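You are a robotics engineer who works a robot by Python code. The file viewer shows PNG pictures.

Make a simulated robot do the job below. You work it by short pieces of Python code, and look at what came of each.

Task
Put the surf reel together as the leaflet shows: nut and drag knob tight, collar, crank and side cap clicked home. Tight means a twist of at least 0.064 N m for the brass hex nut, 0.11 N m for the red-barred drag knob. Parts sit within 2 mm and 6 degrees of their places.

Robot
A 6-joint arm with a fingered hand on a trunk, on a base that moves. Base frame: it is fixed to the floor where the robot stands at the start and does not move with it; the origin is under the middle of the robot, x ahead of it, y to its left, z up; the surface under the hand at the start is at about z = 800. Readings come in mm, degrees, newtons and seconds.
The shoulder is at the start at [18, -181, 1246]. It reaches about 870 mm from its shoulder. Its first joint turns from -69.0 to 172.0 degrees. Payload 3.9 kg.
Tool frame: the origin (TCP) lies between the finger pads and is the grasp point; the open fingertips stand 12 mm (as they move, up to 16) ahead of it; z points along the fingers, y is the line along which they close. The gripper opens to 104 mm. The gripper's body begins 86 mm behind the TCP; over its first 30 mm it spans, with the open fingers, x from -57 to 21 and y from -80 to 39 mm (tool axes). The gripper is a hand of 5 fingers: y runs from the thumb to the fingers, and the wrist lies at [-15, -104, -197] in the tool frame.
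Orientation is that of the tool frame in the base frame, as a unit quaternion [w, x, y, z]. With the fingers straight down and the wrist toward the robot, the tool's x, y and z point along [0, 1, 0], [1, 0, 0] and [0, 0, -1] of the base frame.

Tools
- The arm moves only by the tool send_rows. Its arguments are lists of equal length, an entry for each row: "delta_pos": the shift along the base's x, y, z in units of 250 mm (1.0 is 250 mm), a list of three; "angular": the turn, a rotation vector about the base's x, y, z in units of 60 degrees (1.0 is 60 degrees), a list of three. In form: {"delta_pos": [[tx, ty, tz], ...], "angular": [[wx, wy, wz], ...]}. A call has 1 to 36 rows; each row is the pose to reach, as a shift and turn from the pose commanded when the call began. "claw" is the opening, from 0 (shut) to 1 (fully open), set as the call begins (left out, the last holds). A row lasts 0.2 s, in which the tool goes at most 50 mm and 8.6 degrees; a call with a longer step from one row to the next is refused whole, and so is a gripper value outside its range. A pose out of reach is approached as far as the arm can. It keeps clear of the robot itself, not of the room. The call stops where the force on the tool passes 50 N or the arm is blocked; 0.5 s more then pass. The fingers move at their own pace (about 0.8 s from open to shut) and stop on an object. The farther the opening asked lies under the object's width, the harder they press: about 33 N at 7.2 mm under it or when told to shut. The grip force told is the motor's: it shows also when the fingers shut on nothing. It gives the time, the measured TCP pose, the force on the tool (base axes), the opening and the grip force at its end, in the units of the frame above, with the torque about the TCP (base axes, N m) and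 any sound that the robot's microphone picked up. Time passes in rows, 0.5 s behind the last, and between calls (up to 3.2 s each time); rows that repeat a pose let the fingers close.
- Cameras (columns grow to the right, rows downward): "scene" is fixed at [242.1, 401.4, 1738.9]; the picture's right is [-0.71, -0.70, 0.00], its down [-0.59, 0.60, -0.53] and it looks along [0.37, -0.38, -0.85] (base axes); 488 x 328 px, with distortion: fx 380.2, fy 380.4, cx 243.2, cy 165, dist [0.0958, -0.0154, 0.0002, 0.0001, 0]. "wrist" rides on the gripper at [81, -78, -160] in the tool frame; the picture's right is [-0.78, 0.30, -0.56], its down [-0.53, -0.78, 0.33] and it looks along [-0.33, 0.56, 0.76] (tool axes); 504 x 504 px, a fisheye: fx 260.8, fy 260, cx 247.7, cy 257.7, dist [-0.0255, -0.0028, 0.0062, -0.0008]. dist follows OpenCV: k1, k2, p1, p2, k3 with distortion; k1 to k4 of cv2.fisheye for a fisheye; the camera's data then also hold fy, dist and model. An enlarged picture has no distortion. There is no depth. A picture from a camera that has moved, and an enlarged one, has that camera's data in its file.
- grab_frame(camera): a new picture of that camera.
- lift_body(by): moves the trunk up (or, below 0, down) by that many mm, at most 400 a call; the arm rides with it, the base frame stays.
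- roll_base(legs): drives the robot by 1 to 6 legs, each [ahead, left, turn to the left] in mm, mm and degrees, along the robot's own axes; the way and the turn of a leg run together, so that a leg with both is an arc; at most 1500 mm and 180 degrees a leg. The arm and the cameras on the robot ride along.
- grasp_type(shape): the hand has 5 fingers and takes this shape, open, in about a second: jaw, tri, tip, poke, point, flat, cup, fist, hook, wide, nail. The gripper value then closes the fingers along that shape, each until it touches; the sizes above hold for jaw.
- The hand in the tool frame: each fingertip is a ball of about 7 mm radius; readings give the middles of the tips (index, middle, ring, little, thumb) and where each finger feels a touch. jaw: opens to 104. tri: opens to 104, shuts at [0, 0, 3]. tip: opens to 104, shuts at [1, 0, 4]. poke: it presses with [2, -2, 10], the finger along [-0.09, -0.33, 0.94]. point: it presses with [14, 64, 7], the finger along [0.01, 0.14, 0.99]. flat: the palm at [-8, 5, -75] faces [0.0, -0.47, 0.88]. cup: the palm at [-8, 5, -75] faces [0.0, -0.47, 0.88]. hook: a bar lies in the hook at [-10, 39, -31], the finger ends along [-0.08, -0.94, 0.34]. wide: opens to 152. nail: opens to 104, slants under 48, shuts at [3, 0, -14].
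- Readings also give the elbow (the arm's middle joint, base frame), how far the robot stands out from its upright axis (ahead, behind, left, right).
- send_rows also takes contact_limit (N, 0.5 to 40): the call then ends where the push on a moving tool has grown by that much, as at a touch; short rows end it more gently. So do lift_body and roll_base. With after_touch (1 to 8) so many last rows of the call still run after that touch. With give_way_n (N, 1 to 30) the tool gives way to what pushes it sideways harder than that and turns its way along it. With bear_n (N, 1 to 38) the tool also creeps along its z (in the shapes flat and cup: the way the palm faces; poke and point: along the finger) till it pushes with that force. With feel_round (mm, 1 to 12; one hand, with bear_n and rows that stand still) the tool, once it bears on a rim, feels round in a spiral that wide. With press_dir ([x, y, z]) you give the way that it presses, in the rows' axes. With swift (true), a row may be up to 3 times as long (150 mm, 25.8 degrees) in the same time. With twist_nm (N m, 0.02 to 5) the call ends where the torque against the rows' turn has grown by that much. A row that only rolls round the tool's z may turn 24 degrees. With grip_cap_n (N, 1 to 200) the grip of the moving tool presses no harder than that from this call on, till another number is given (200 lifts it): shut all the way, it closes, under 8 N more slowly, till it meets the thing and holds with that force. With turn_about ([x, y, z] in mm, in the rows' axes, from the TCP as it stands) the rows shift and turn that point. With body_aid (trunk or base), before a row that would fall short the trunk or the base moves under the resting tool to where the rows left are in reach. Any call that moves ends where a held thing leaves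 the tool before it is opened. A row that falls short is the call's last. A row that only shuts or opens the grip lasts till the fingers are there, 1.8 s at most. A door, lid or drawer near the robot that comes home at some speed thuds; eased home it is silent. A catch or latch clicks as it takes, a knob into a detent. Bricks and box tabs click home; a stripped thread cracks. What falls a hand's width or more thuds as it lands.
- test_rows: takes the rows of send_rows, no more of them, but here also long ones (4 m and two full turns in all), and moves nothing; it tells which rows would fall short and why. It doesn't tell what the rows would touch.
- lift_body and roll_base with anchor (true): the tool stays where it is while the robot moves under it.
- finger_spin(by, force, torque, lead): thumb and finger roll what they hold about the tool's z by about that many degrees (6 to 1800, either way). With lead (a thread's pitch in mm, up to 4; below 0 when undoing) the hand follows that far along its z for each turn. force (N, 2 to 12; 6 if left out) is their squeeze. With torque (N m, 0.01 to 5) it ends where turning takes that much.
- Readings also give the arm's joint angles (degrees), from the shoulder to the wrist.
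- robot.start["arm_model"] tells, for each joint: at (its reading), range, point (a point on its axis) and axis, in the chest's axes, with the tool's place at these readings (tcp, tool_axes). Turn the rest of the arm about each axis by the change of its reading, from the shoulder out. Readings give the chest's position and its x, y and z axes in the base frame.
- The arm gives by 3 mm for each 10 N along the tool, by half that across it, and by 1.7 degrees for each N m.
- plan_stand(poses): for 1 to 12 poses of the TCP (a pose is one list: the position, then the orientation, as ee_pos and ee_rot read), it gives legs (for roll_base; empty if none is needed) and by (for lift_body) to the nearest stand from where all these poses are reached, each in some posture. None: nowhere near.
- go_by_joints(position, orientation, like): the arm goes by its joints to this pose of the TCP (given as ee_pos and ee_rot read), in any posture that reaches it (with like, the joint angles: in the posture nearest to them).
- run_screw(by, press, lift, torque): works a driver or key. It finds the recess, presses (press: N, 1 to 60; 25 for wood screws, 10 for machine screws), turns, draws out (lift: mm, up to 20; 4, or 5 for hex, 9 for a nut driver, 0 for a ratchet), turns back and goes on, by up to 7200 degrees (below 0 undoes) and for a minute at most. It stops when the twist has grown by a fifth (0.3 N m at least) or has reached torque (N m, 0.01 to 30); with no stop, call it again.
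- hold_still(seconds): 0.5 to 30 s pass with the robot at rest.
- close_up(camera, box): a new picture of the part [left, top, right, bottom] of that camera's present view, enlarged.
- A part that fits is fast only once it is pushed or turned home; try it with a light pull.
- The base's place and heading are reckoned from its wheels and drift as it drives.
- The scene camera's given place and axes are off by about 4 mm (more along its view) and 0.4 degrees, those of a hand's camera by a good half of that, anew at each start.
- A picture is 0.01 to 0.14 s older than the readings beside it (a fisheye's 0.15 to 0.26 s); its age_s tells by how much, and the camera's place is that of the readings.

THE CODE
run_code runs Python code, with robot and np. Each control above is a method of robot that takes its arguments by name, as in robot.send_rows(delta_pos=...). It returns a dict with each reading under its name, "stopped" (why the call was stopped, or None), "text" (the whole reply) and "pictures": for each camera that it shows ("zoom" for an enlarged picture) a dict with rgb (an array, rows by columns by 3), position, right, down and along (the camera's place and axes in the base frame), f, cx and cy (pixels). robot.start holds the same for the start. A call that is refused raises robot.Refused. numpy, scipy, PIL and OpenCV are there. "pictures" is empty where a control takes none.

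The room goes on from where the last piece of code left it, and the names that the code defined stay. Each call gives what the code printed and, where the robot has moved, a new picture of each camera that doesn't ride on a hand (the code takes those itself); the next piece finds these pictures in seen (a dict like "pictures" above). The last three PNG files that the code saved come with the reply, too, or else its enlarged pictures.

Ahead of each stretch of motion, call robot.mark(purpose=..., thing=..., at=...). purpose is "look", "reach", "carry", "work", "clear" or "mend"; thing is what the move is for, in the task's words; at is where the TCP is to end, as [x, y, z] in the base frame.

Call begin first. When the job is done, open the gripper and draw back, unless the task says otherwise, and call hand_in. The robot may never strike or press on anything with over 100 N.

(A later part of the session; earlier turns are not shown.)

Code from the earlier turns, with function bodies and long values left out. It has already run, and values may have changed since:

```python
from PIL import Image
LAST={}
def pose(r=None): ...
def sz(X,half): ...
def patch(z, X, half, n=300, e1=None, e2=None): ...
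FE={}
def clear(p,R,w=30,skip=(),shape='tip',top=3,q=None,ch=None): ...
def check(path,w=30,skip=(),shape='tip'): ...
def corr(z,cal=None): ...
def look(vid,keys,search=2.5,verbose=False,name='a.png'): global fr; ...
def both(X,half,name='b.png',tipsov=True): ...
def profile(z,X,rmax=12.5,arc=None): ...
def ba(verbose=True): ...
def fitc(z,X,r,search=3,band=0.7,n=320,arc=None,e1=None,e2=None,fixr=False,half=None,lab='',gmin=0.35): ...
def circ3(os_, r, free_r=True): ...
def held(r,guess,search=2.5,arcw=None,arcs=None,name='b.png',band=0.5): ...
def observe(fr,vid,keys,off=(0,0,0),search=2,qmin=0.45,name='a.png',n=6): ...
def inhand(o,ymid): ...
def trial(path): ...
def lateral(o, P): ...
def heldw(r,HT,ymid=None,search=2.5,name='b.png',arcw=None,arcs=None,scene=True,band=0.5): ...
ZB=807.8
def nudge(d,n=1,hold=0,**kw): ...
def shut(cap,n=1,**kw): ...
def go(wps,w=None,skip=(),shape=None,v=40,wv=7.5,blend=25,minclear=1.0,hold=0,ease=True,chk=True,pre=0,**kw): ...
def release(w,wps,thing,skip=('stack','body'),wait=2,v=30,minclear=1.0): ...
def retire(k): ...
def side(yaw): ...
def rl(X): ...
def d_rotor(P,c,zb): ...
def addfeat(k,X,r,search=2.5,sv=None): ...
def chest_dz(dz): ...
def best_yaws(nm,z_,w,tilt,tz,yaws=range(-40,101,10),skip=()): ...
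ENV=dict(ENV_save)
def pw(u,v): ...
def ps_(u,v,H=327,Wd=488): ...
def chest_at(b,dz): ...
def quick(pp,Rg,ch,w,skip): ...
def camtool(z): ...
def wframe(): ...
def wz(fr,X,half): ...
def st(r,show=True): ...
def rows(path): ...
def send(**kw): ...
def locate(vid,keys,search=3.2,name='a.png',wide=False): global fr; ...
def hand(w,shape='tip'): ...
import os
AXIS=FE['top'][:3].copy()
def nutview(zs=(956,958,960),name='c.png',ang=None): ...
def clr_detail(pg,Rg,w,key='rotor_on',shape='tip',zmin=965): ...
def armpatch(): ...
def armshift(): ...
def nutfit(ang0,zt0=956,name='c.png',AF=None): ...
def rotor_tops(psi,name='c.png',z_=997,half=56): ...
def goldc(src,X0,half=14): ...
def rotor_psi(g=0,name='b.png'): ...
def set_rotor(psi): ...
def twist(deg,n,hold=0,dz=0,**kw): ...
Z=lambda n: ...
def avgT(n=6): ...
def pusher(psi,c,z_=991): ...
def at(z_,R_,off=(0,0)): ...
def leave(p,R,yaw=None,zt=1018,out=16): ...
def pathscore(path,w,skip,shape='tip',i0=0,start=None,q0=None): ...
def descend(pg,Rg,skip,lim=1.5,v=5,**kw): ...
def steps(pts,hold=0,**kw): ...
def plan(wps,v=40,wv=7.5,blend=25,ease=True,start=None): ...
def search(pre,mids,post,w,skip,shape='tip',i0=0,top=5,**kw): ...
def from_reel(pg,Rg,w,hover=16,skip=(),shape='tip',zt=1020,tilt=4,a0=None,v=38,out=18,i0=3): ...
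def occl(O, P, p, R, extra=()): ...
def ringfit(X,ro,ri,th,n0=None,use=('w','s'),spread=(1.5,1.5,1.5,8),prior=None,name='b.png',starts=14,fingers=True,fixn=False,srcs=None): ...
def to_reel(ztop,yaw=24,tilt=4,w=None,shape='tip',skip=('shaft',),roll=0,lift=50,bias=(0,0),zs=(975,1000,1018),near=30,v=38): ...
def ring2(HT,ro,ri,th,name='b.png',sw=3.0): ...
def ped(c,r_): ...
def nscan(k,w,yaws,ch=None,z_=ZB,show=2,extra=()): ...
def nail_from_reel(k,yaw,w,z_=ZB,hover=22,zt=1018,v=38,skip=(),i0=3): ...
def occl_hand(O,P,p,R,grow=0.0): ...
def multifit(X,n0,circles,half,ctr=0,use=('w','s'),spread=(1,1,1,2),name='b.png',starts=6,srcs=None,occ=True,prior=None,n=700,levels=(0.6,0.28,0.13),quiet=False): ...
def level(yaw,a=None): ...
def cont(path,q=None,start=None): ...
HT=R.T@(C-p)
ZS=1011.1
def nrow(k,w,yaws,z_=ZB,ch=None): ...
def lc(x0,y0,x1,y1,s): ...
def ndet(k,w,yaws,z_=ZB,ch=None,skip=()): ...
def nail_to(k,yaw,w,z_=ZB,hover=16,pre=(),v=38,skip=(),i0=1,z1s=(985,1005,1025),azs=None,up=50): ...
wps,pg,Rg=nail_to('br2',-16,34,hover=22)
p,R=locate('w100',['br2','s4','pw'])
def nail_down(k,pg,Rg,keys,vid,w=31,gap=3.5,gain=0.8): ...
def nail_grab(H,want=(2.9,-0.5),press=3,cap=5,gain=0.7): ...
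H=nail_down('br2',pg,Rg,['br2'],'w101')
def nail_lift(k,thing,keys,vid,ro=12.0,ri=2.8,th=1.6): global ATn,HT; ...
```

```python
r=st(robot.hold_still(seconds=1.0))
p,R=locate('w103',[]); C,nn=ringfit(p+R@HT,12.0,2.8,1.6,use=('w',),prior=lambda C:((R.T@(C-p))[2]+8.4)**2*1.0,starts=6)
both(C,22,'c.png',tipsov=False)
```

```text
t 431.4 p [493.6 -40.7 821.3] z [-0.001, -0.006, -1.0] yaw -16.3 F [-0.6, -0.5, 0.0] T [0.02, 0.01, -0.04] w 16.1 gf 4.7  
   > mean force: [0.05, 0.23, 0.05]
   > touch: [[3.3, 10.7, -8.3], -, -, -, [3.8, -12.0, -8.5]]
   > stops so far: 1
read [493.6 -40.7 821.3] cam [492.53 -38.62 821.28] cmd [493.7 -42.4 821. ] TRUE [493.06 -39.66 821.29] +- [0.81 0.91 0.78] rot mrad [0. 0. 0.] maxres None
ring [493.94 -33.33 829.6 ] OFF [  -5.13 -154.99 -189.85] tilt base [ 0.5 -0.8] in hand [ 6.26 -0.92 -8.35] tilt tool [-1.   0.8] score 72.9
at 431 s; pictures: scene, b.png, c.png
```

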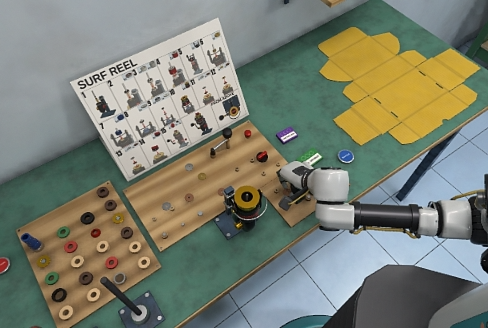

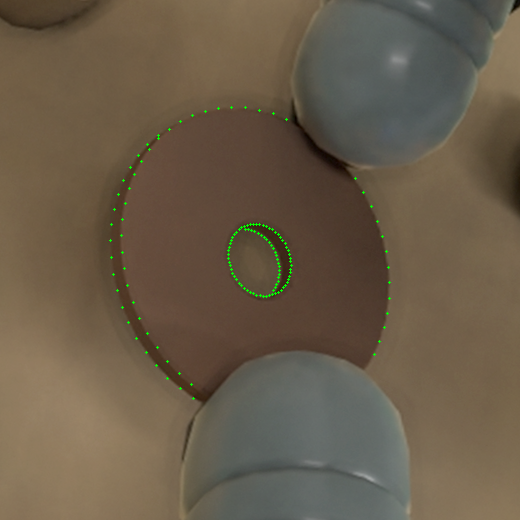

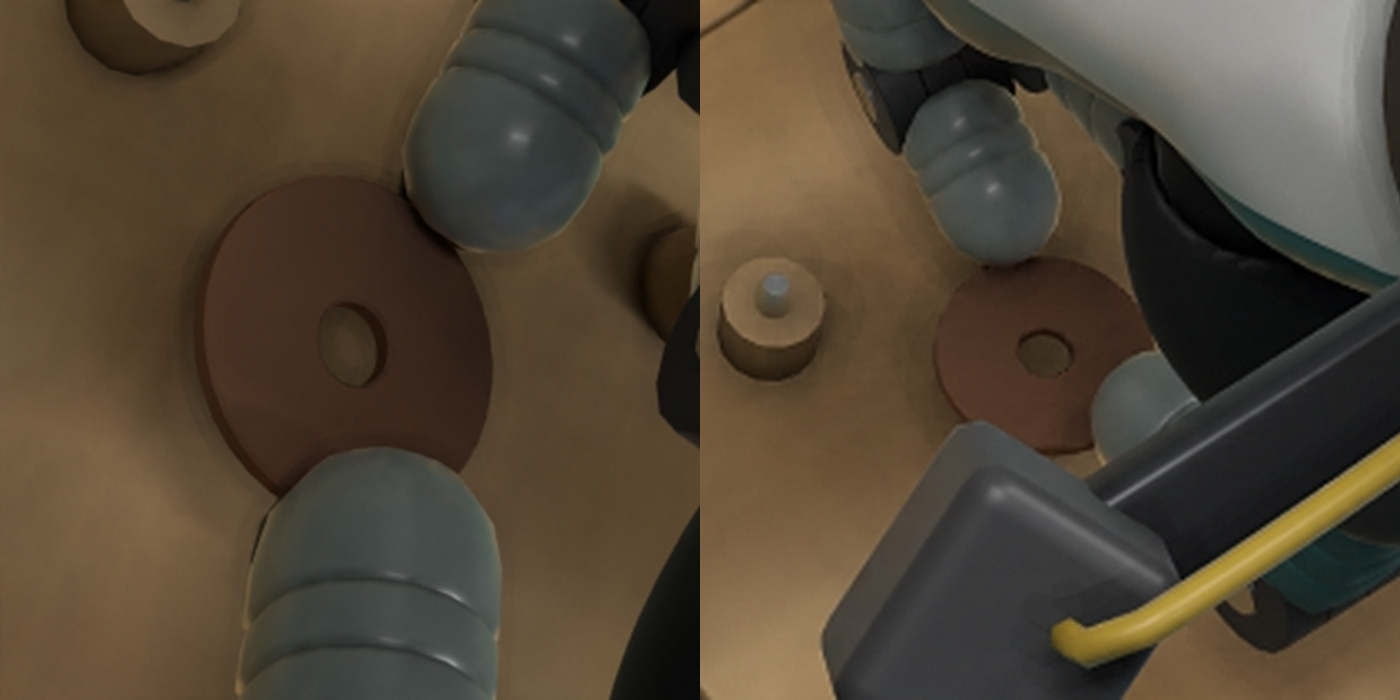

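```python
MAP=['s3','s4','pw','pr','pedb','peds','steel2','br3']
def washer_to_reel(vid,yaw=18,ztop=1026.5,th=1.6,**kw):
    wps=to_reel(ztop,yaw=yaw,tilt=0,shape='nail',skip=(),zs=(985,1000,1015),near=38,**kw)
    pts=[p_+R_@HT for p_,R_ in plan(wps,v=38)]; t_=np.radians(np.arange(0,360,20)); rg=np.c_[np.cos(t_),np.sin(t_),0*t_]*12+[0,0,-1.6]
    cl=min((round(float(f(b+rg*k_).min()),1),k) for b in pts[1:] for k,f in ENV.items() for k_ in (1,0.5,0) if k!='board'); print('washer clearance',cl); assert cl[0]>2.5
    r=go(wps,hold=6,shape='nail',v=38); assert not r['stopped']
    p,R=locate(vid,MAP); return ring2(HT,12.0,2.8,th)
H,off,nn=washer_to_reel('w104')
```

```text
168 {'n': 11, 'dq': 7, 'tot': 96, 'err': np.float64(0.1), 'mm': np.float64(8.1), 'cl': (10.3, 'shaft', 'thumb', 10)} [([544.0, 60.0, 985.0], 6), ([525.0, 86.0, 1021.0], 18)]
175 {'n': 12, 'dq': 7, 'tot': 99, 'err': np.float64(0.1), 'mm': np.float64(8.1), 'cl': (10.3, 'shaft', 'thumb', 11)} [([544.0, 60.0, 985.0], 1), ([525.0, 86.0, 1021.0], 18)]
held height by distance [(96, 951), (78, 978), (60, 1005), (43, 1023), (22, 1028), (7, 1027), (0, 1026)]
washer clearance (6.3, 'shaft')
rows 17 clear [(10.3, 'shaft', 'thumb', 10), (13.7, 'spool_on', 'fing0', 10), (19.1, 'rotor_on', 'cam', 0), (21.0, 'pedC', 'fing0', 0)] jmargin 8.1 ikerr 0.1 dq 7
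t 434.9 p [ 500.7  115.6 1017.5] z [-0.001, 0.008, -1.0] yaw 17.8 F [0.7, -0.4, -0.8] T [0.06, 0.02, 0.0] w 16.1 gf 5.0  
   > mean force: [-0.01, 0.09, 0.23]
   > touch: [[2.2, 11.6, -7.6], -, -, -, [3.1, -12.1, -7.6]]
   > joints allow a turn about the tool's z of: [10.0, -110.0]
   > stops so far: 1
   err [-1.19 -0.37 -0.62] [ 0.48  0.08 -0.18]
s3(-0.3,-0.5 r2.91 q1.0) s4(-1.2,-2.4 r2.44 q0.9) pw(2.4,3.3 r4.93 q0.2 REJ) pr(-0.2,-0.4 r8.27 q0.9) pedb(0.2,-0.6 r4.95 q0.7) peds(0.1,-0.9 r5.65 q0.9) steel2(0.2,-1.0 r12.03 q0.7) br3(-0.1,-1.2 r12.07 q0.9)
read [ 500.7  115.6 1017.5] cam [ 500.48  115.13 1018.27] cmd [ 502.53  113.23 1017.83] TRUE [ 502.02  115.93 1016.49] +- [0.33 0.39 0.26] rot mrad [0.28 0.14 1.36] maxres 0.15
ring [ 499.18  121.72 1024.84] OFF [0.11 0.06 5.38] tilt base [ 1.4 -0.7] in hand [ 6.43 -0.92 -8.31] tilt tool [-0.7  1.2] score 99.7
ring [ 499.3   121.88 1024.84] OFF [0.23 0.23 5.39] tilt base [ 1.5 -0.6] in hand [ 6.55 -0.75 -8.31] tilt tool [-0.7  1.3] score 105.6
MEAN OFF [0.17 0.14 5.38]
at 435 s; pictures: scene, a.png, b.png
```

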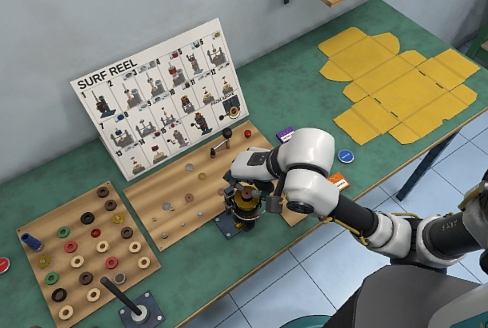

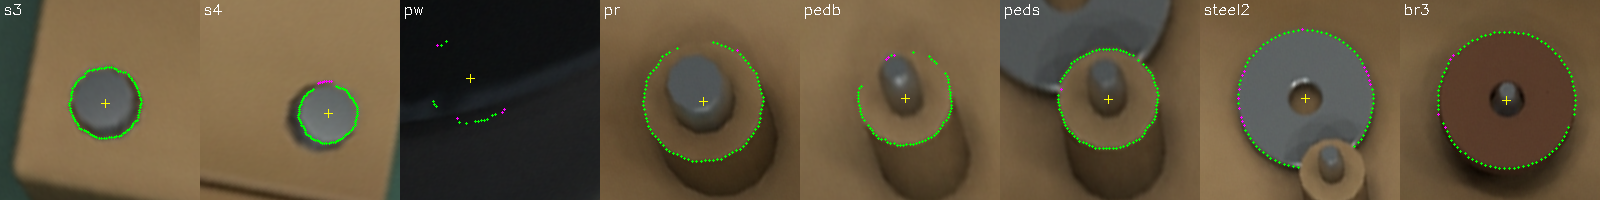

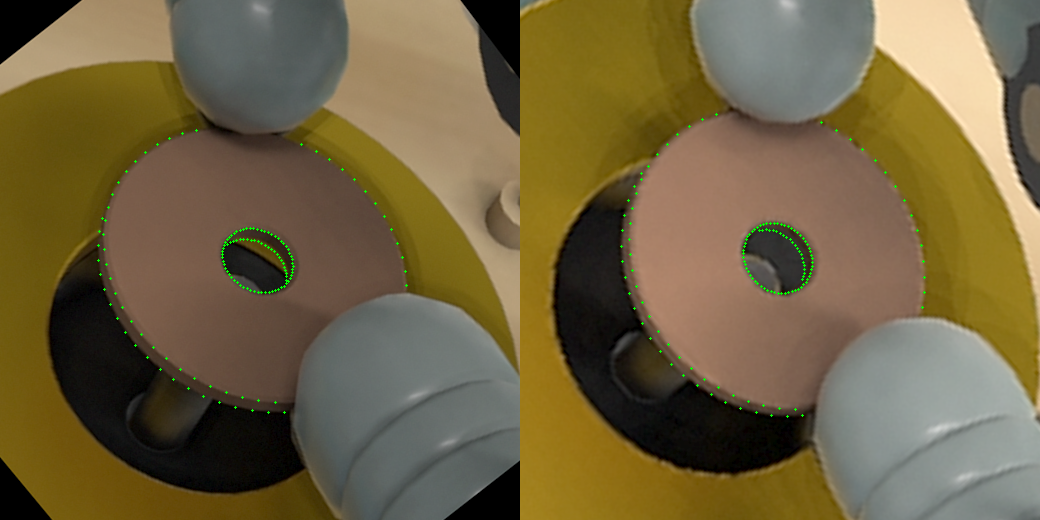

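```python
def washer_on(off,vid,gain=0.8,zend=1014.3,lim=1.6):
    d=np.r_[-gain*off[:2],0]; D=AXIS[2]+off[2]-zend; g=off[2]-1.6
    pts=[d*0.6+[0,0,-0.15*g],d+[0,0,-0.4*g]]+[d+[0,0,-z_] for z_ in (0.75*g,g+0.3,g+1.6,g+3.2,(g+3.2+D)/2,D)]
    r=steps(pts,hold=1,contact_limit=lim)
    p,R=locate(vid,MAP); X=p+R@HT; print('OFF',X-AXIS,X[2]); both(X,24,tipsov=False); return r
HT=H; r=washer_on(off,'w105')
```

```text
t 436.8 p [ 502.2  114.5 1011.6] z [-0.001, 0.008, -1.0] yaw 17.8 F [0.6, -0.5, 0.8] T [0.0, -0.02, 0.01] w 15.8 gf 4.8 STOP: stopped in row 7: the force on the tool changed by as much as was asked; the commanded pose now lies on the row's line, as far along as the tool got
   > touch: [[4.1, 11.3, -7.7], -, -, -, [6.7, -11.3, -7.8]]
   > joints allow a turn about the tool's z of: [10.0, -110.0]
   > stops so far: 1
   > stopped in row 7: the force on the tool changed by as much as was asked; the commanded pose now lies on the row's line, as far along as the tool got
s3(0.6,-1.5 r2.91 q1.0) s4(0.0,-2.6 r2.44 q0.9) pw(-10447.4,-5248.5 r11692.59 q0.0 REJ) pr(0.5,-1.4 r8.24 q0.9) pedb(0.8,-1.5 r4.91 q0.7) peds(0.8,-1.8 r5.65 q0.9) steel2(0.9,-1.8 r11.95 q0.8) br3(0.7,-1.9 r12.05 q0.9)
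read [ 502.2  114.5 1011.6] cam [ 502.29  113.36 1012.28] cmd [ 502.2  114.5 1011.6] TRUE [ 502.6   114.89 1011.22] +- [0.32 0.39 0.25] rot mrad [0.61 0.48 0.98] maxres 0.14
OFF [ 0.71 -0.98  0.12] 1019.570043565279
at 437 s; pictures: scene, a.png, b.png
```

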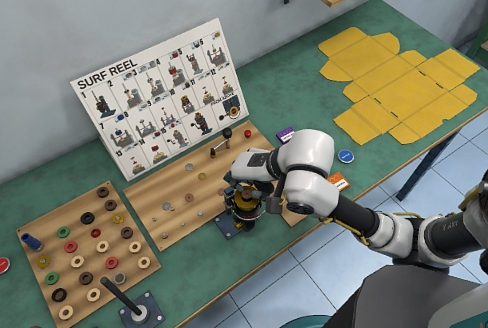

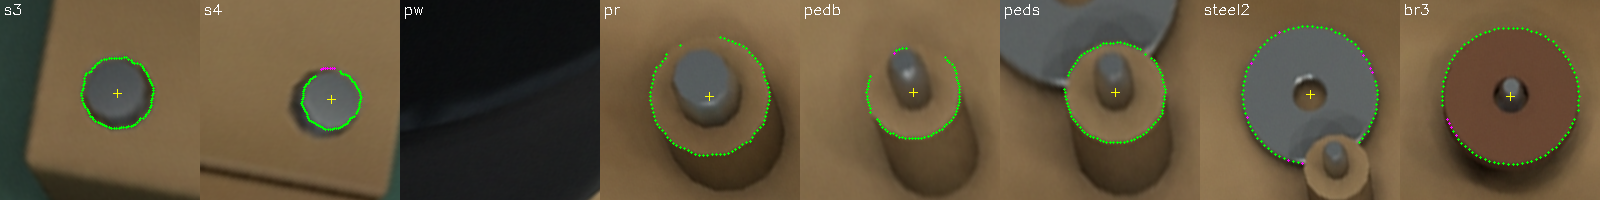

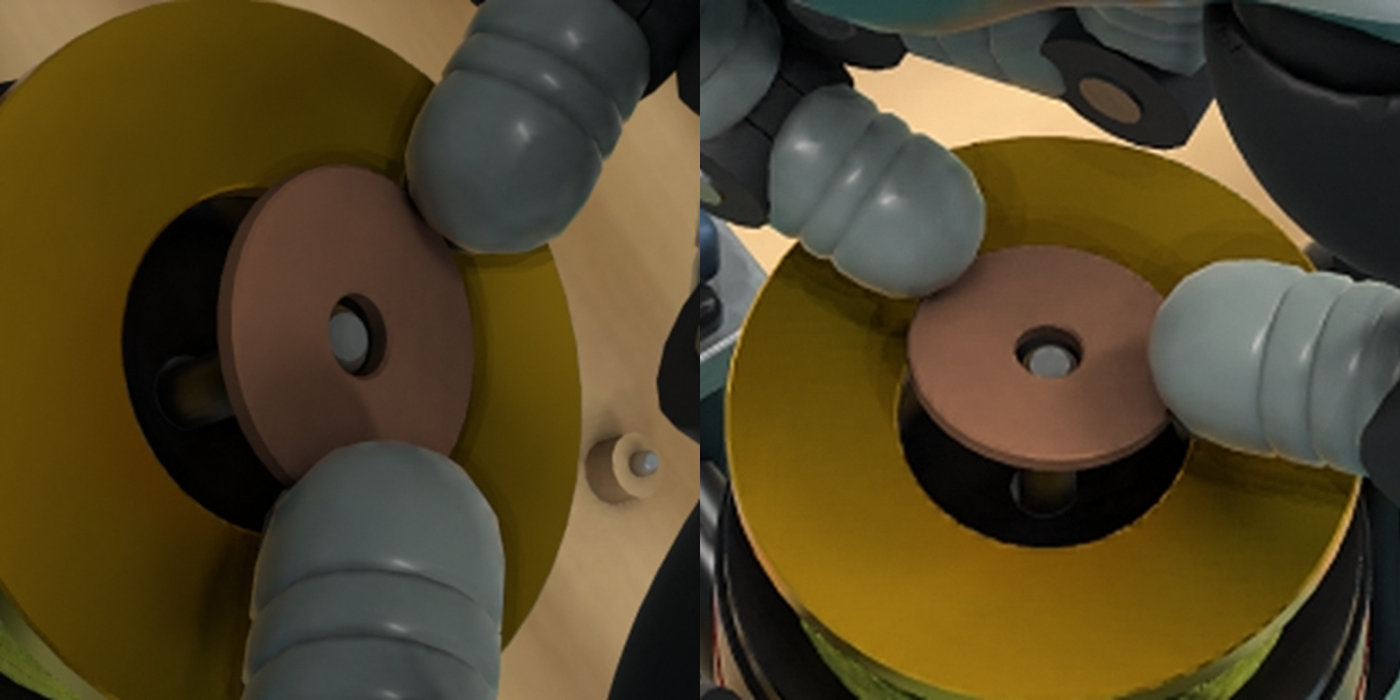

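```python
MAP=['s3','s4','pr','pedb','peds','steel2','br3']
C,nn=ringfit(p+R@HT+[0,0,1],12,2.8,1.6,n0=np.array([0.03,-0.2,1])/1.02) if False else ringfit(pose()[0]+pose()[1]@HT+[0,0,1],12,2.8,1.6,n0=np.array([0.03,-0.2,0.98]))
```

```text
ring [ 499.73  121.02 1020.2 ] OFF [ 0.66 -0.64  0.75] tilt base [  5.6 -12.1] in hand [ 6.78 -0.86 -8.94] tilt tool [-12.9   1.6] score 203.2
at 437 s; pictures: b.png
```

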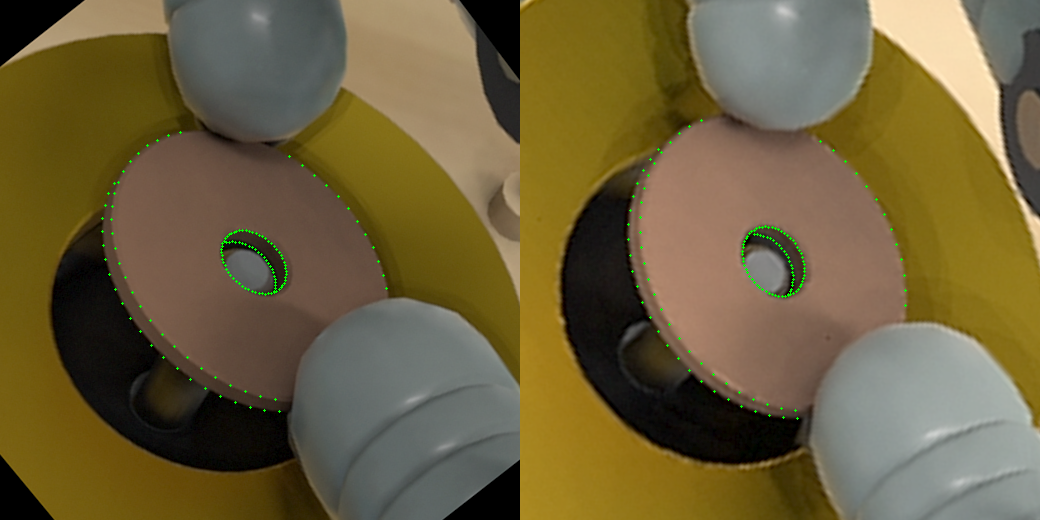

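```python
p,R=pose(); HT=R.T@(C-p); AT=R.T@nn
def part_level(yaw,a,frac=1.0):
    a=np.array([a[0]*frac,a[1]*frac,0]); a[2]=-np.sqrt(1-a@a); return level(yaw,a)
for yaw in (28,32,36,40):
    Rg=part_level(yaw,AT,0.8); w_=[(at(1022.3,Rg),Rg,1),(at(1015.5,Rg),Rg)]; path=plan(w_,v=5,wv=3,ease=False)
    print(yaw,cont(path)[1:],robot.test_rows(**rows(path))['text'][:100].replace('\n',' '),clear(at(1015.5,Rg),Rg,16,('shaft',),'nail',2))
```

```text
28 (np.float64(0.2), np.float64(8.8), 4) every row is in reach fingertips at the last pose, as now bent (base frame): [[514.0, 125.0, 1021.0] [(3.0, 'spool_on', 'thumb'), (25.9, 'rotor_on', 'thumb')]
32 (np.float64(0.1), np.float64(8.4), 3) every row is in reach fingertips at the last pose, as now bent (base frame): [[514.0, 127.0, 1021.0] [(3.0, 'spool_on', 'thumb'), (25.3, 'rotor_on', 'thumb')]
36 (np.float64(0.1), np.float64(7.8), 3) every row is in reach fingertips at the last pose, as now bent (base frame): [[513.0, 128.0, 1021.0] [(3.0, 'spool_on', 'thumb'), (24.8, 'rotor_on', 'thumb')]
40 (np.float64(0.1), np.float64(7.3), 3) every row is in reach fingertips at the last pose, as now bent (base frame): [[513.0, 129.0, 1021.0] [(3.0, 'spool_on', 'thumb'), (24.0, 'rotor_on', 'thumb')]
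at 437 s; pictures: scene
```

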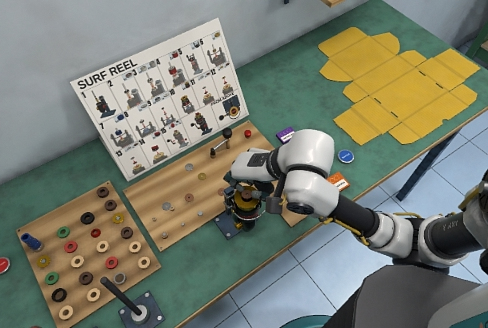

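```python
Rg=part_level(29,AT,0.9)
robot.mark(purpose='mend',thing='brown washer',at=at(1022.5,Rg).round().tolist())
r=go([(p+[0,0,2.2],R,0.5),(at(1022.6,Rg),Rg)],v=4,wv=2.5,ease=False,hold=6,shape='nail',skip=('shaft',))
p,R=locate('w106',MAP)
def ring3(HT,AT,ro=12.0,ri=2.8,th=1.6,sw=3.0):
    p,R=pose(); H0=np.array(HT,float); pr=lambda C:((R.T@(C-p))[2]-H0[2])**2*sw
    Cw,nw=ringfit(p+R@H0,ro,ri,th,n0=R@AT,use=('w',),prior=pr,name='c.png',starts=8); a=np.array(Image.open('c.png'))
    Cs,ns=ringfit(Cw,ro,ri,th,n0=nw,use=('s',),prior=lambda C:(C[2]-Cw[2])**2*40,spread=(1,1,0.1,0.1),fixn=True,name='c.png',starts=5); b=np.array(Image.open('c.png'))
    Image.fromarray(np.hstack([a,b])).save('b.png'); os.remove('c.png')
    off=(Cw+Cs)/2-AXIS; print('MEAN OFF',off.round(2)); return R.T@(Cw-p),off,R.T@nw
HT,off,AT=ring3(HT,AT)
```

```text
rows 14 clear [(8.0, 'spool_on', 'fing0', 0), (30.4, 'rotor_on', 'thumb', 0), (73.1, 'stack', 'fing0', 0), (97.4, 'post', 'fing0', 0)] jmargin 8.5 ikerr 0.1 dq 3
t 439.6 p [ 505.6  115.7 1015.1] z [0.121, -0.168, -0.978] yaw 29.2 F [-0.9, -0.4, 0.4] T [-0.01, -0.01, -0.01] w 15.3 gf 5.6  
   > mean force: [0.16, 0.19, 0.02]
   > touch: [[3.9, 9.6, -8.1], -, -, -, [7.5, -12.1, -6.6]]
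   > joints allow a turn about the tool's z of: [0.0, -90.0]
   > stops so far: 1
   err [ 1.51  0.92 -0.14] [-0.17 -0.05  0.07]
s3(0.5,-0.5 r2.90 q1.0) s4(-0.2,-0.4 r2.92 q0.9) pr(0.4,-0.4 r8.21 q0.8) pedb(0.5,-0.5 r4.93 q0.7) peds(0.5,-0.7 r5.64 q1.0) steel2(0.6,-0.6 r11.98 q0.7) br3(0.4,-0.6 r12.00 q0.9)
read [ 505.6  115.7 1015.1] cam [ 505.28  114.62 1015.47] cmd [ 503.68  114.4  1015.63] TRUE [ 505.33  115.19 1015.34] +- [0.32 0.39 0.25] rot mrad [-0.66  0.64  1.05] maxres 0.11
ring [ 499.81  121.76 1022.53] OFF [0.74 0.1  3.08] tilt base [-0.3 -1.7] in hand [ 6.76 -1.45 -8.81] tilt tool [-13.1   0.2] score 83.8
ring [ 499.02  121.77 1022.53] OFF [-0.05  0.12  3.08] tilt base [-0.3 -1.6] in hand [ 7.15 -2.13 -8.9 ] tilt tool [-13.    0.3] score 75.3
MEAN OFF [0.35 0.11 3.08]
at 440 s; pictures: scene, a.png, b.png
```

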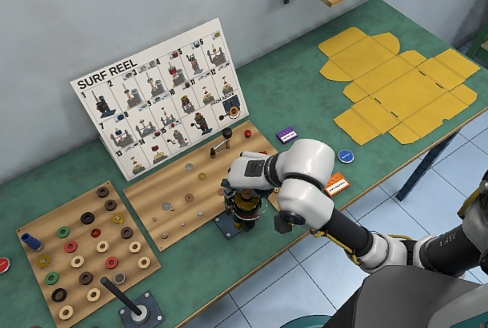

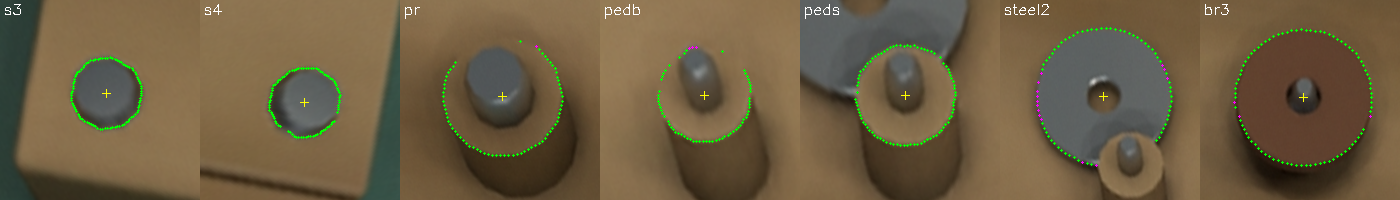

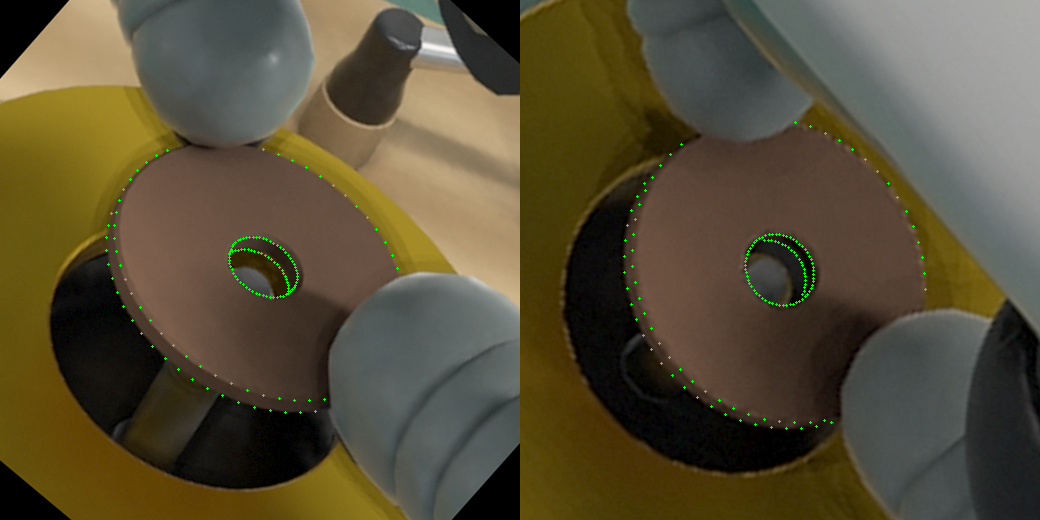

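```python
robot.mark(purpose='carry',thing='brown washer',at=at(1015,Rg).round().tolist())
d=np.array([-0.2,0,0])
r=steps([d+[0,0,-z_] for z_ in (0.3,0.8,1.4,2.1,2.9,3.8,5,6.5)],hold=2,contact_limit=1.2)
p,R=locate('w107',MAP); X=p+R@HT; print('OFF',X-AXIS,X[2]); both(X,24,tipsov=False)
```

```text
t 441.8 p [ 503.5  114.7 1010.5] z [0.121, -0.168, -0.978] yaw 29.2 F [0.4, -1.0, -0.4] T [-0.01, -0.02, 0.05] w 15.2 gf 5.6 STOP: stopped in row 9: the force on the tool changed by as much as was asked; the commanded pose now lies on the row's line, as far along as the tool got
   > touch: [[3.3, 10.2, -7.7], -, -, -, [7.0, -12.2, -7.1]]
   > joints allow a turn about the tool's z of: [0.0, -90.0]
   > stops so far: 1
   > stopped in row 9: the force on the tool changed by as much as was asked; the commanded pose now lies on the row's line, as far along as the tool got
s3(-0.5,-0.0 r2.90 q1.0) s4(-0.9,-0.1 r2.93 q1.0) pr(-0.6,0.1 r8.24 q0.8) pedb(-0.5,0.1 r4.93 q0.7) peds(-0.4,-0.1 r5.64 q0.9) steel2(-0.3,-0.1 r12.01 q0.7) br3(-0.5,-0.2 r12.01 q0.9)
read [ 503.5  114.7 1010.5] cam [ 503.58  114.89 1010.69] cmd [ 503.5  114.7 1010.5] TRUE [ 504.42  114.95 1010.42] +- [0.31 0.38 0.24] rot mrad [-0.3   0.09  0.61] maxres 0.14
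OFF [-0.18 -0.15 -1.84] 1017.6098704109753
at 442 s; pictures: scene, a.png, b.png
```

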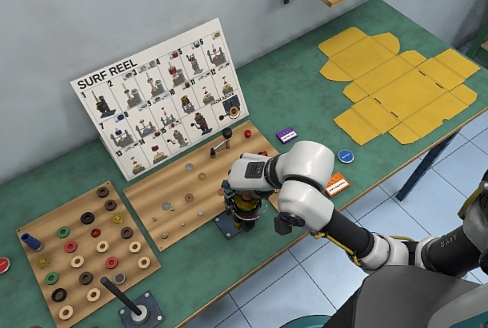

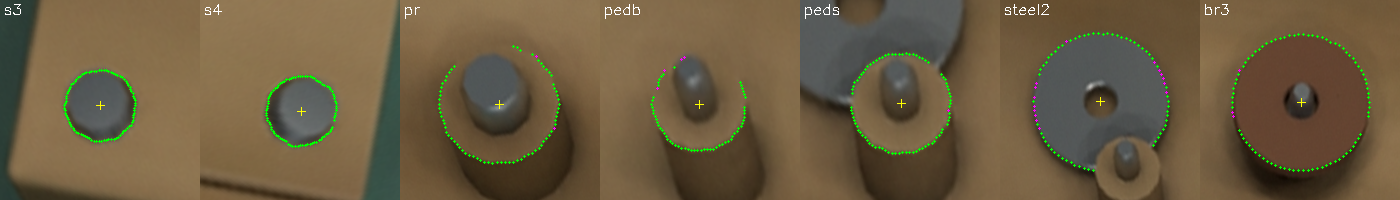

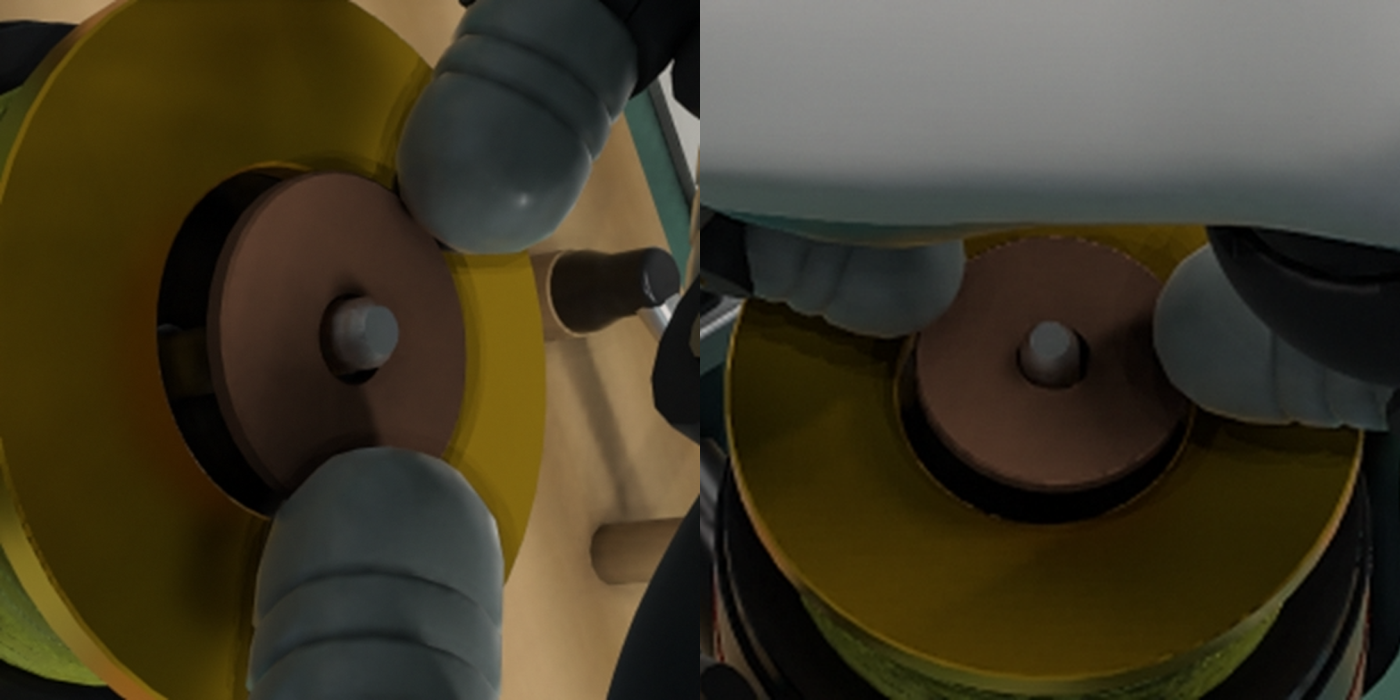

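```python
NP0=np.array([1.4,-0.5,-7.5])
def leave_washer(k,yaw,w=32,z_=ZB,hover=16,azs=None,z1s=(985,1005,1022),**kw):
    p,R=pose(); y0=np.degrees(np.arctan2(R[1,1],R[0,1]))
    pre=[(np.r_[p[:2],1021],R,8)]
    wps,pg,Rg=nail_to(k,yaw,w,z_=z_,hover=hover,pre=pre,azs=azs,z1s=z1s,i0=2,**kw)
    path=plan(wps,v=38); check(path,w,(k,),'nail'); print(robot.test_rows(**rows(path))['text'][:200]); return wps,pg,Rg
ndet('steel2',31,(-32,-28,-24))
wps,pg,Rg=leave_washer('steel2',-28,hover=20)
```

```text
steel2 -32 0.1 [44, -2, 16, -45, -51, 88] 14 [(3.5, 'peds', 'thumb'), (21.3, 'pedb', 'thumb'), (22.0, 'br3', 'curl3')]
   steel2 -28 0.1 [41, -2, 22, -43, -51, 82] 20 [(2.2, 'peds', 'thumb'), (22.8, 'br3', 'curl3'), (23.4, 'pedb', 'thumb')]
   steel2 -24 0.0 [39, -2, 27, -41, -50, 76] 21 [(0.9, 'peds', 'thumb'), (23.5, 'br3', 'curl3'), (23.9, 'rotor_on', 'forearm')]
253 {'n': 14, 'dq': 14, 'tot': 159, 'err': np.float64(0.2), 'mm': np.float64(9.2), 'cl': (10.7, 'shaft', 'thumb', 2)} [([621.0, 173.0, 1022.0], 17)]
258 {'n': 13, 'dq': 15, 'tot': 158, 'err': np.float64(0.2), 'mm': np.float64(9.1), 'cl': (9.7, 'shaft', 'thumb', 2)} [([567.0, 146.0, 1022.0], 17)]
rows 14 clear [(7.8, 'shaft', 'thumb', 1), (10.0, 'spool_on', 'thumb', 0), (12.5, 'peds', 'thumb', 13), (19.2, 'board', 'fing0', 13)] jmargin 9.2 ikerr 0.2 dq 14
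every row is in reach
fingertips at the last pose, as now bent (base frame): [[720.0, 212.0, 834.0], [698.0, 209.0, 878.0], [689.0, 195.0, 885.0], [682.0, 185.0, 890.0], [691.0, 225.0, 835.0]]
at 442 s; pictures: scene
```

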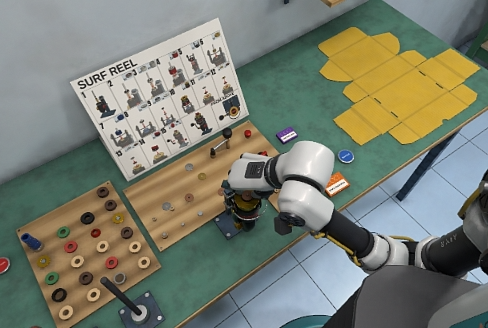

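```python
def recess(name='c.png',z_=None):
    Xc=np.r_[AXIS[:2],z_ or ZS]; im=patch(sz(Xc,26),Xc,20,600); Image.fromarray((255*(im/255.)**0.6).astype(np.uint8)).save(name)
robot.mark(purpose='reach',thing='steel washer',at=pg.round().tolist())
r=go(wps,w=32,pre=2,hold=4,shape='nail',skip=('steel2',),v=38,grip_cap_n=20)
p,R=locate('w108',['steel2','peds','pedb','pr','s3']); print('off',p-pg,LAST['fingertips']); both(FE['steel2'][:3],40); recess()
```

```text
rows 20 clear [(5.1, 'spool_on', 'thumb', 0), (7.8, 'shaft', 'thumb', 3), (12.5, 'peds', 'thumb', 15), (19.2, 'board', 'fing0', 15)] jmargin 9.2 ikerr 0.2 dq 14
t 447.3 p [705.1 217.  821.1] z [-0.005, -0.003, -1.0] yaw -27.9 F [-0.1, -0.2, -0.2] T [0.0, -0.01, -0.02] w 31.5 gf 0.0  
   > mean force: [0.17, -0.11, 0.13]
   > joints allow a turn about the tool's z of: [20.0, -100.0]
   > stops so far: 1
   err [-0.89  1.23  0.8 ] [-0.18  0.29  0.1 ]
steel2(-4.0,-1.5 r12.04 q0.5) peds(-3.0,-0.4 r5.20 q0.3 REJ) pedb(-3.8,-1.1 r4.94 q1.0) pr(-2.6,1.4 r7.93 q0.5) s3(-3.2,-1.0 r2.19 q0.4 REJ)
read [705.1 217.  821.1] cam [702.37 216.84 820.01] cmd [705.07 215.52 820.38] TRUE [706.11 218.17 820.67] +- [0.13 0.22 0.49] rot mrad [1.11 0.88 4.72] maxres 2.25
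off [ 0.12  2.4  20.37] [[2.0, 23.2, -13.2], [-9.2, -4.5, -47.0], [-24.7, -6.8, -55.6], [-36.8, -7.9, -62.0], [2.1, -24.2, -14.8]]
at 447 s; pictures: scene, a.png, b.png, c.png
```

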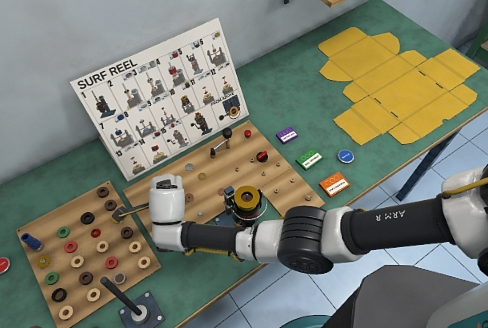

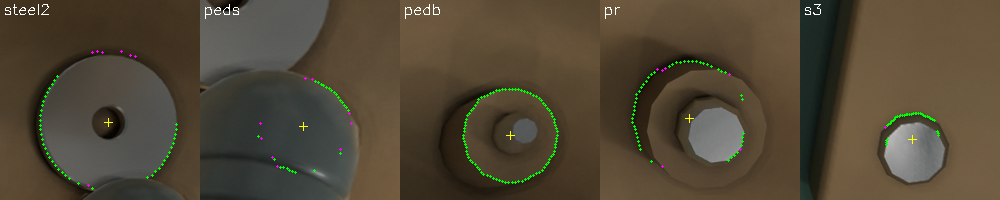

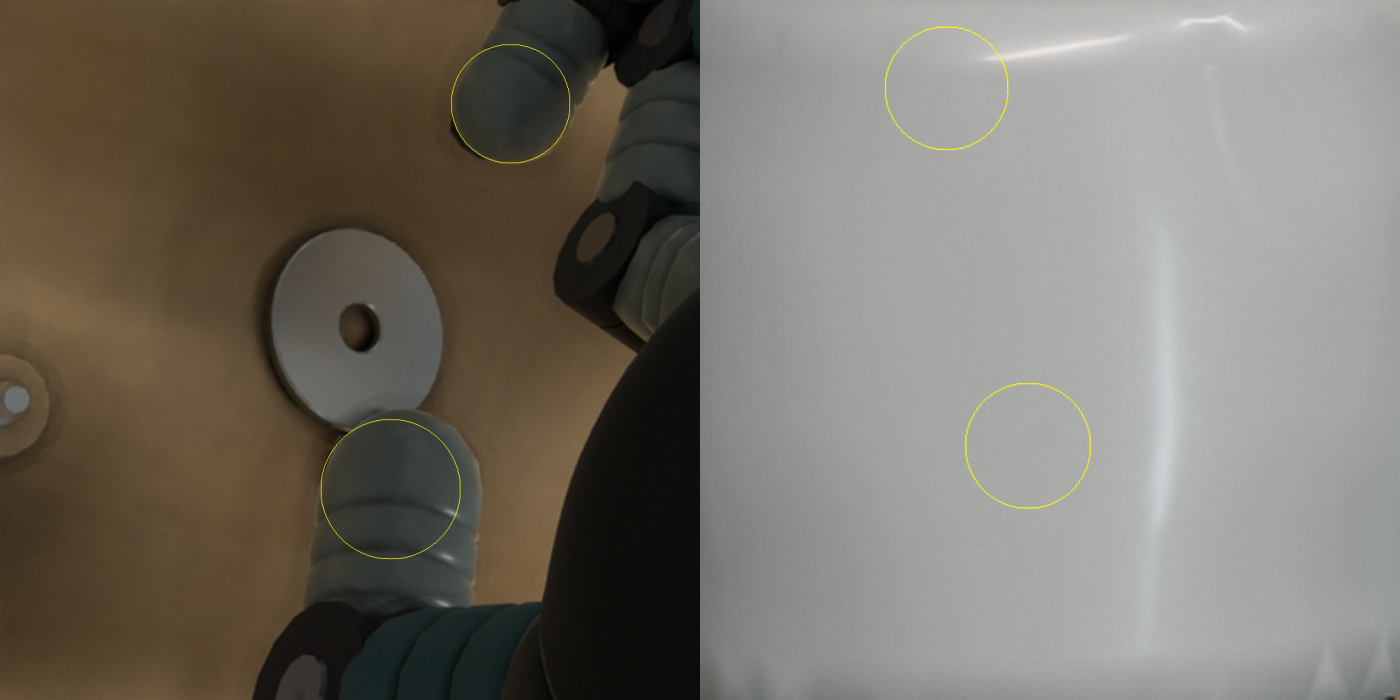

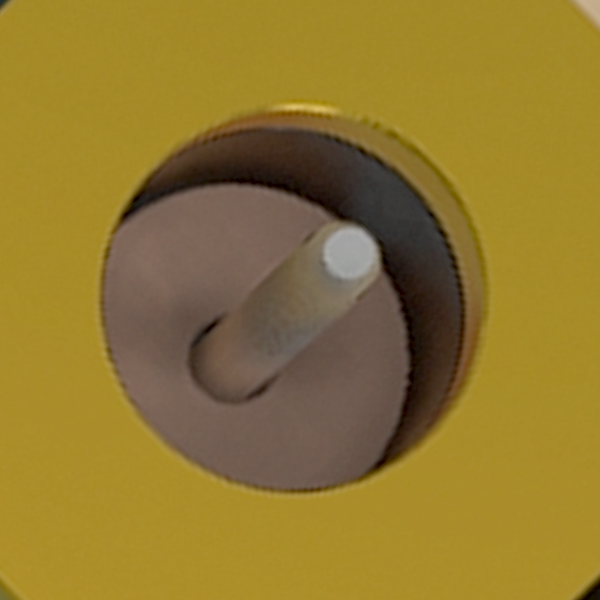

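```python
p,R=locate('w109',['steel2','pedb','pr','s3'],search=5.5); print('off',p-pg)
H=nail_down('steel2',pg,Rg,['steel2','pedb','pr','s3'],'w110',w=30,gap=4); both(FE['steel2'][:3],34)
```

```text
steel2(-4.0,-1.5 r12.02 q0.9) pedb(-3.8,-1.1 r4.95 q1.0) pr(-4.0,-1.0 r8.23 q1.0) s3(-4.3,-1.2 r2.46 q1.0)
read [706.11 218.17 820.67] cam [702.37 216.84 820.01] cmd [705.07 215.52 820.38] TRUE [706.35 217.8  819.41] +- [0.1  0.12 0.27] rot mrad [ 0.09 -0.4  -0.06] maxres 0.18
off [ 0.36  2.03 19.11]
rows 6 clear [(3.1, 'peds', 'thumb', 2), (23.5, 'pedb', 'thumb', 2), (25.0, 'pedr', 'thumb', 2), (26.7, 'br3', 'curl3', 2)] jmargin 20.7 ikerr 0.1 dq 10
t 448.7 p [704.  213.2 806.1] z [-0.002, -0.001, -1.0] yaw -28.0 F [-0.1, 0.4, -0.4] T [0.01, 0.0, -0.01] w 30.5 gf 0.1  
   > mean force: [0.2, 0.29, -0.08]
   > joints allow a turn about the tool's z of: [10.0, -90.0]
   > stops so far: 1
   err [-2.06 -2.98  1.8 ] [-0.06  0.1   0.01]
steel2(-1.8,-1.9 r12.04 q0.9) pedb(-1.7,-1.5 r4.93 q1.0) pr(-1.9,-1.3 r8.23 q1.0) s3(-2.3,-1.6 r2.45 q1.0)
read [704.  213.2 806.1] cam [703.08 213.07 806.57] cmd [704.78 213.9  805.27] TRUE [704.91 214.35 805.86] +- [0.09 0.11 0.24] rot mrad [ 0.15 -0.3  -0.41] maxres 0.22
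off [-1.08 -1.43  5.56] in hand [ 3.15 -0.22 -3.34] [1.6, 21.8, -14.0] [2.6, -23.2, -15.4]
at 449 s; pictures: scene, a.png, b.png
```

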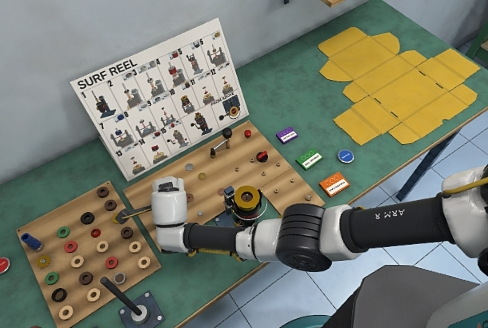

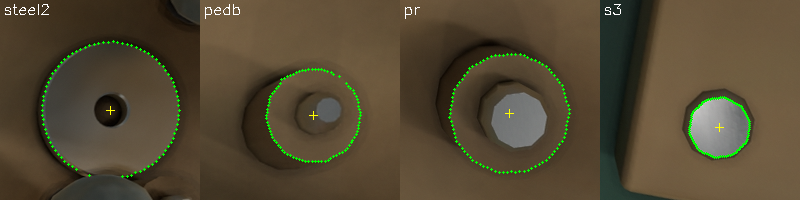

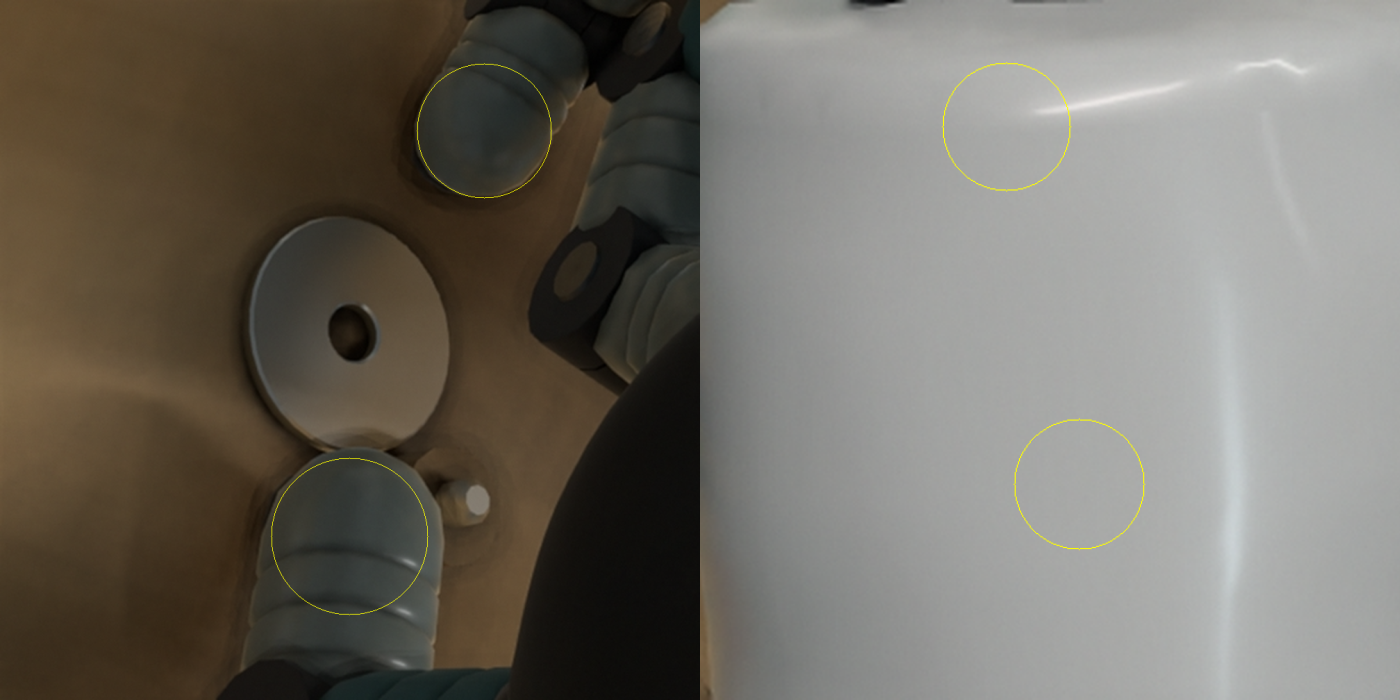

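```python
import inspect
robot.mark(purpose='reach',thing='steel washer',at=[706,216,800])
p,R=pose(); e=np.array([H[0]-1.3,H[1]+0.5,0]); d=R@e*0.7; d[2]=0; print(d)
r=steps([d*0.6+[0,0,-1],d+[0,0,-2],d+[0,0,-2],d+[0,0,-2]],bear_n=3,press_dir=[0,0,-1])
print(r['text'][:600])
```

```text
[0.78 1.05 0.  ]
t 449.8 p [705.5 215.7 800.5] z [-0.001, -0.003, -1.0] yaw -28.0 F [0.1, -1.0, 3.1] T [0.0, -0.07, -0.01] w 30.6 gf 0.1  
   > mean force: [0.53, -0.41, 1.76]
   > touch: [[6.2, 18.0, -6.9], -, -, -, -]
   > joints allow a turn about the tool's z of: [10.0, -90.0]
   > stops so far: 1
time: 449.8
ee_pos: [705.5, 215.7, 800.5]
ee_rot: [0.001, 0.857, 0.515, -0.001]
force: [0.1, -1.0, 3.1]
mean force: [0.53, -0.41, 1.76]
torque: [0.0, -0.07, -0.01]
gripper_width: 30.6
grasp_force: 0.1
shape: nail
fingertips: [[1.6, 21.8, -14.0], [-9.2, -4.5, -47.0], [-24.7, -6.8, -55.6], [-36.8, -7.9, -62.0], [2.6, -23.2, -15.4]]
touch: [[6.2, 18.0, -6.9], -, -, -, -]
joint angles: [39.2, -2.3, 0.0, 27.2, -42.5, -53.0, 80.2]
elbow: [334.1, 143.8, 1115.0]
joints allow a turn about the tool's z of: [10.0, -90.0]
trunk travel left (down, up): [-452.0, 6.0]
robot x, y, heading: [48.6, 177.9, 28.7]
at 450 s; pictures: scene
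```

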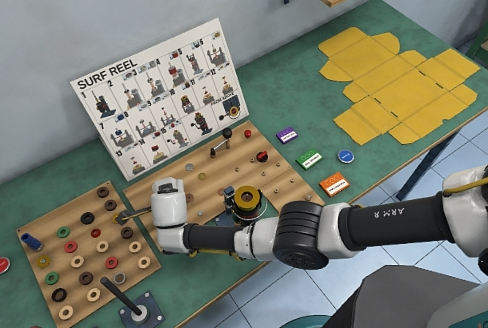

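```python
r=shut(5,n=5,bear_n=3,press_dir=[0,0,-1]); print(r['touch'])
assert r['gripper_width']>15
r=nail_lift('steel2','steel washer',['pedb','pr','s3'],'w111'); MAP.remove('steel2'); print(HT,ATn,r['touch'])
```

```text
t 451.5 p [705.  215.1 801.4] z [-0.002, -0.001, -1.0] yaw -28.0 F [-0.4, -0.6, 3.7] T [-0.02, -0.1, -0.03] w 18.3 gf 4.9  
   > mean force: [0.2, -0.53, 2.95]
   > touch: [[0.5, 13.3, -7.7], -, -, -, [-0.7, -11.9, -7.7]]
   > joints allow a turn about the tool's z of: [10.0, -90.0]
   > stops so far: 1
tips [2.6, 16.4, -13.7] [3.2, -16.8, -15.2]
[[0.5, 13.3, -7.7], None, None, None, [-0.7, -11.9, -7.7]]
t 452.8 p [703.9 214.2 818.6] z [-0.003, 0.001, -1.0] yaw -28.0 F [-0.3, -0.5, -0.8] T [-0.02, 0.0, 0.02] w 17.8 gf 5.2  
   > mean force: [-0.12, -0.14, 0.15]
   > touch: [[-1.0, 10.9, -7.8], -, -, -, [-1.6, -10.6, -7.6]]
   > joints allow a turn about the tool's z of: [10.0, -100.0]
   > stops so far: 1
pedb(0.9,-1.5 r4.98 q1.0) pr(0.2,-1.3 r8.27 q1.0) s3(-0.3,-1.4 r2.47 q1.0)
read [703.9 214.2 818.6] cam [705.07 214.85 819.82] cmd [705.  215.1 821.4] TRUE [704.44 215.65 818.03] +- [0.13 0.14 0.36] rot mrad [-0.28 -0.5  -1.48] maxres 0.24
[2.6, 16.4, -13.7] [3.2, -16.8, -15.2]
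ring [704.72 217.11 826.66] OFF [ 205.65   95.45 -192.79] tilt base [0.5 0.3] in hand [ 1.4  -0.44 -8.63] tilt tool [0.4 0.3] score 73.5
[ 1.4  -0.44 -8.63] [ 0.01  0.01 -1.  ] [[-1.0, 10.9, -7.8], None, None, None, [-1.6, -10.6, -7.6]]
at 453 s; pictures: scene, a.png, b.png
```

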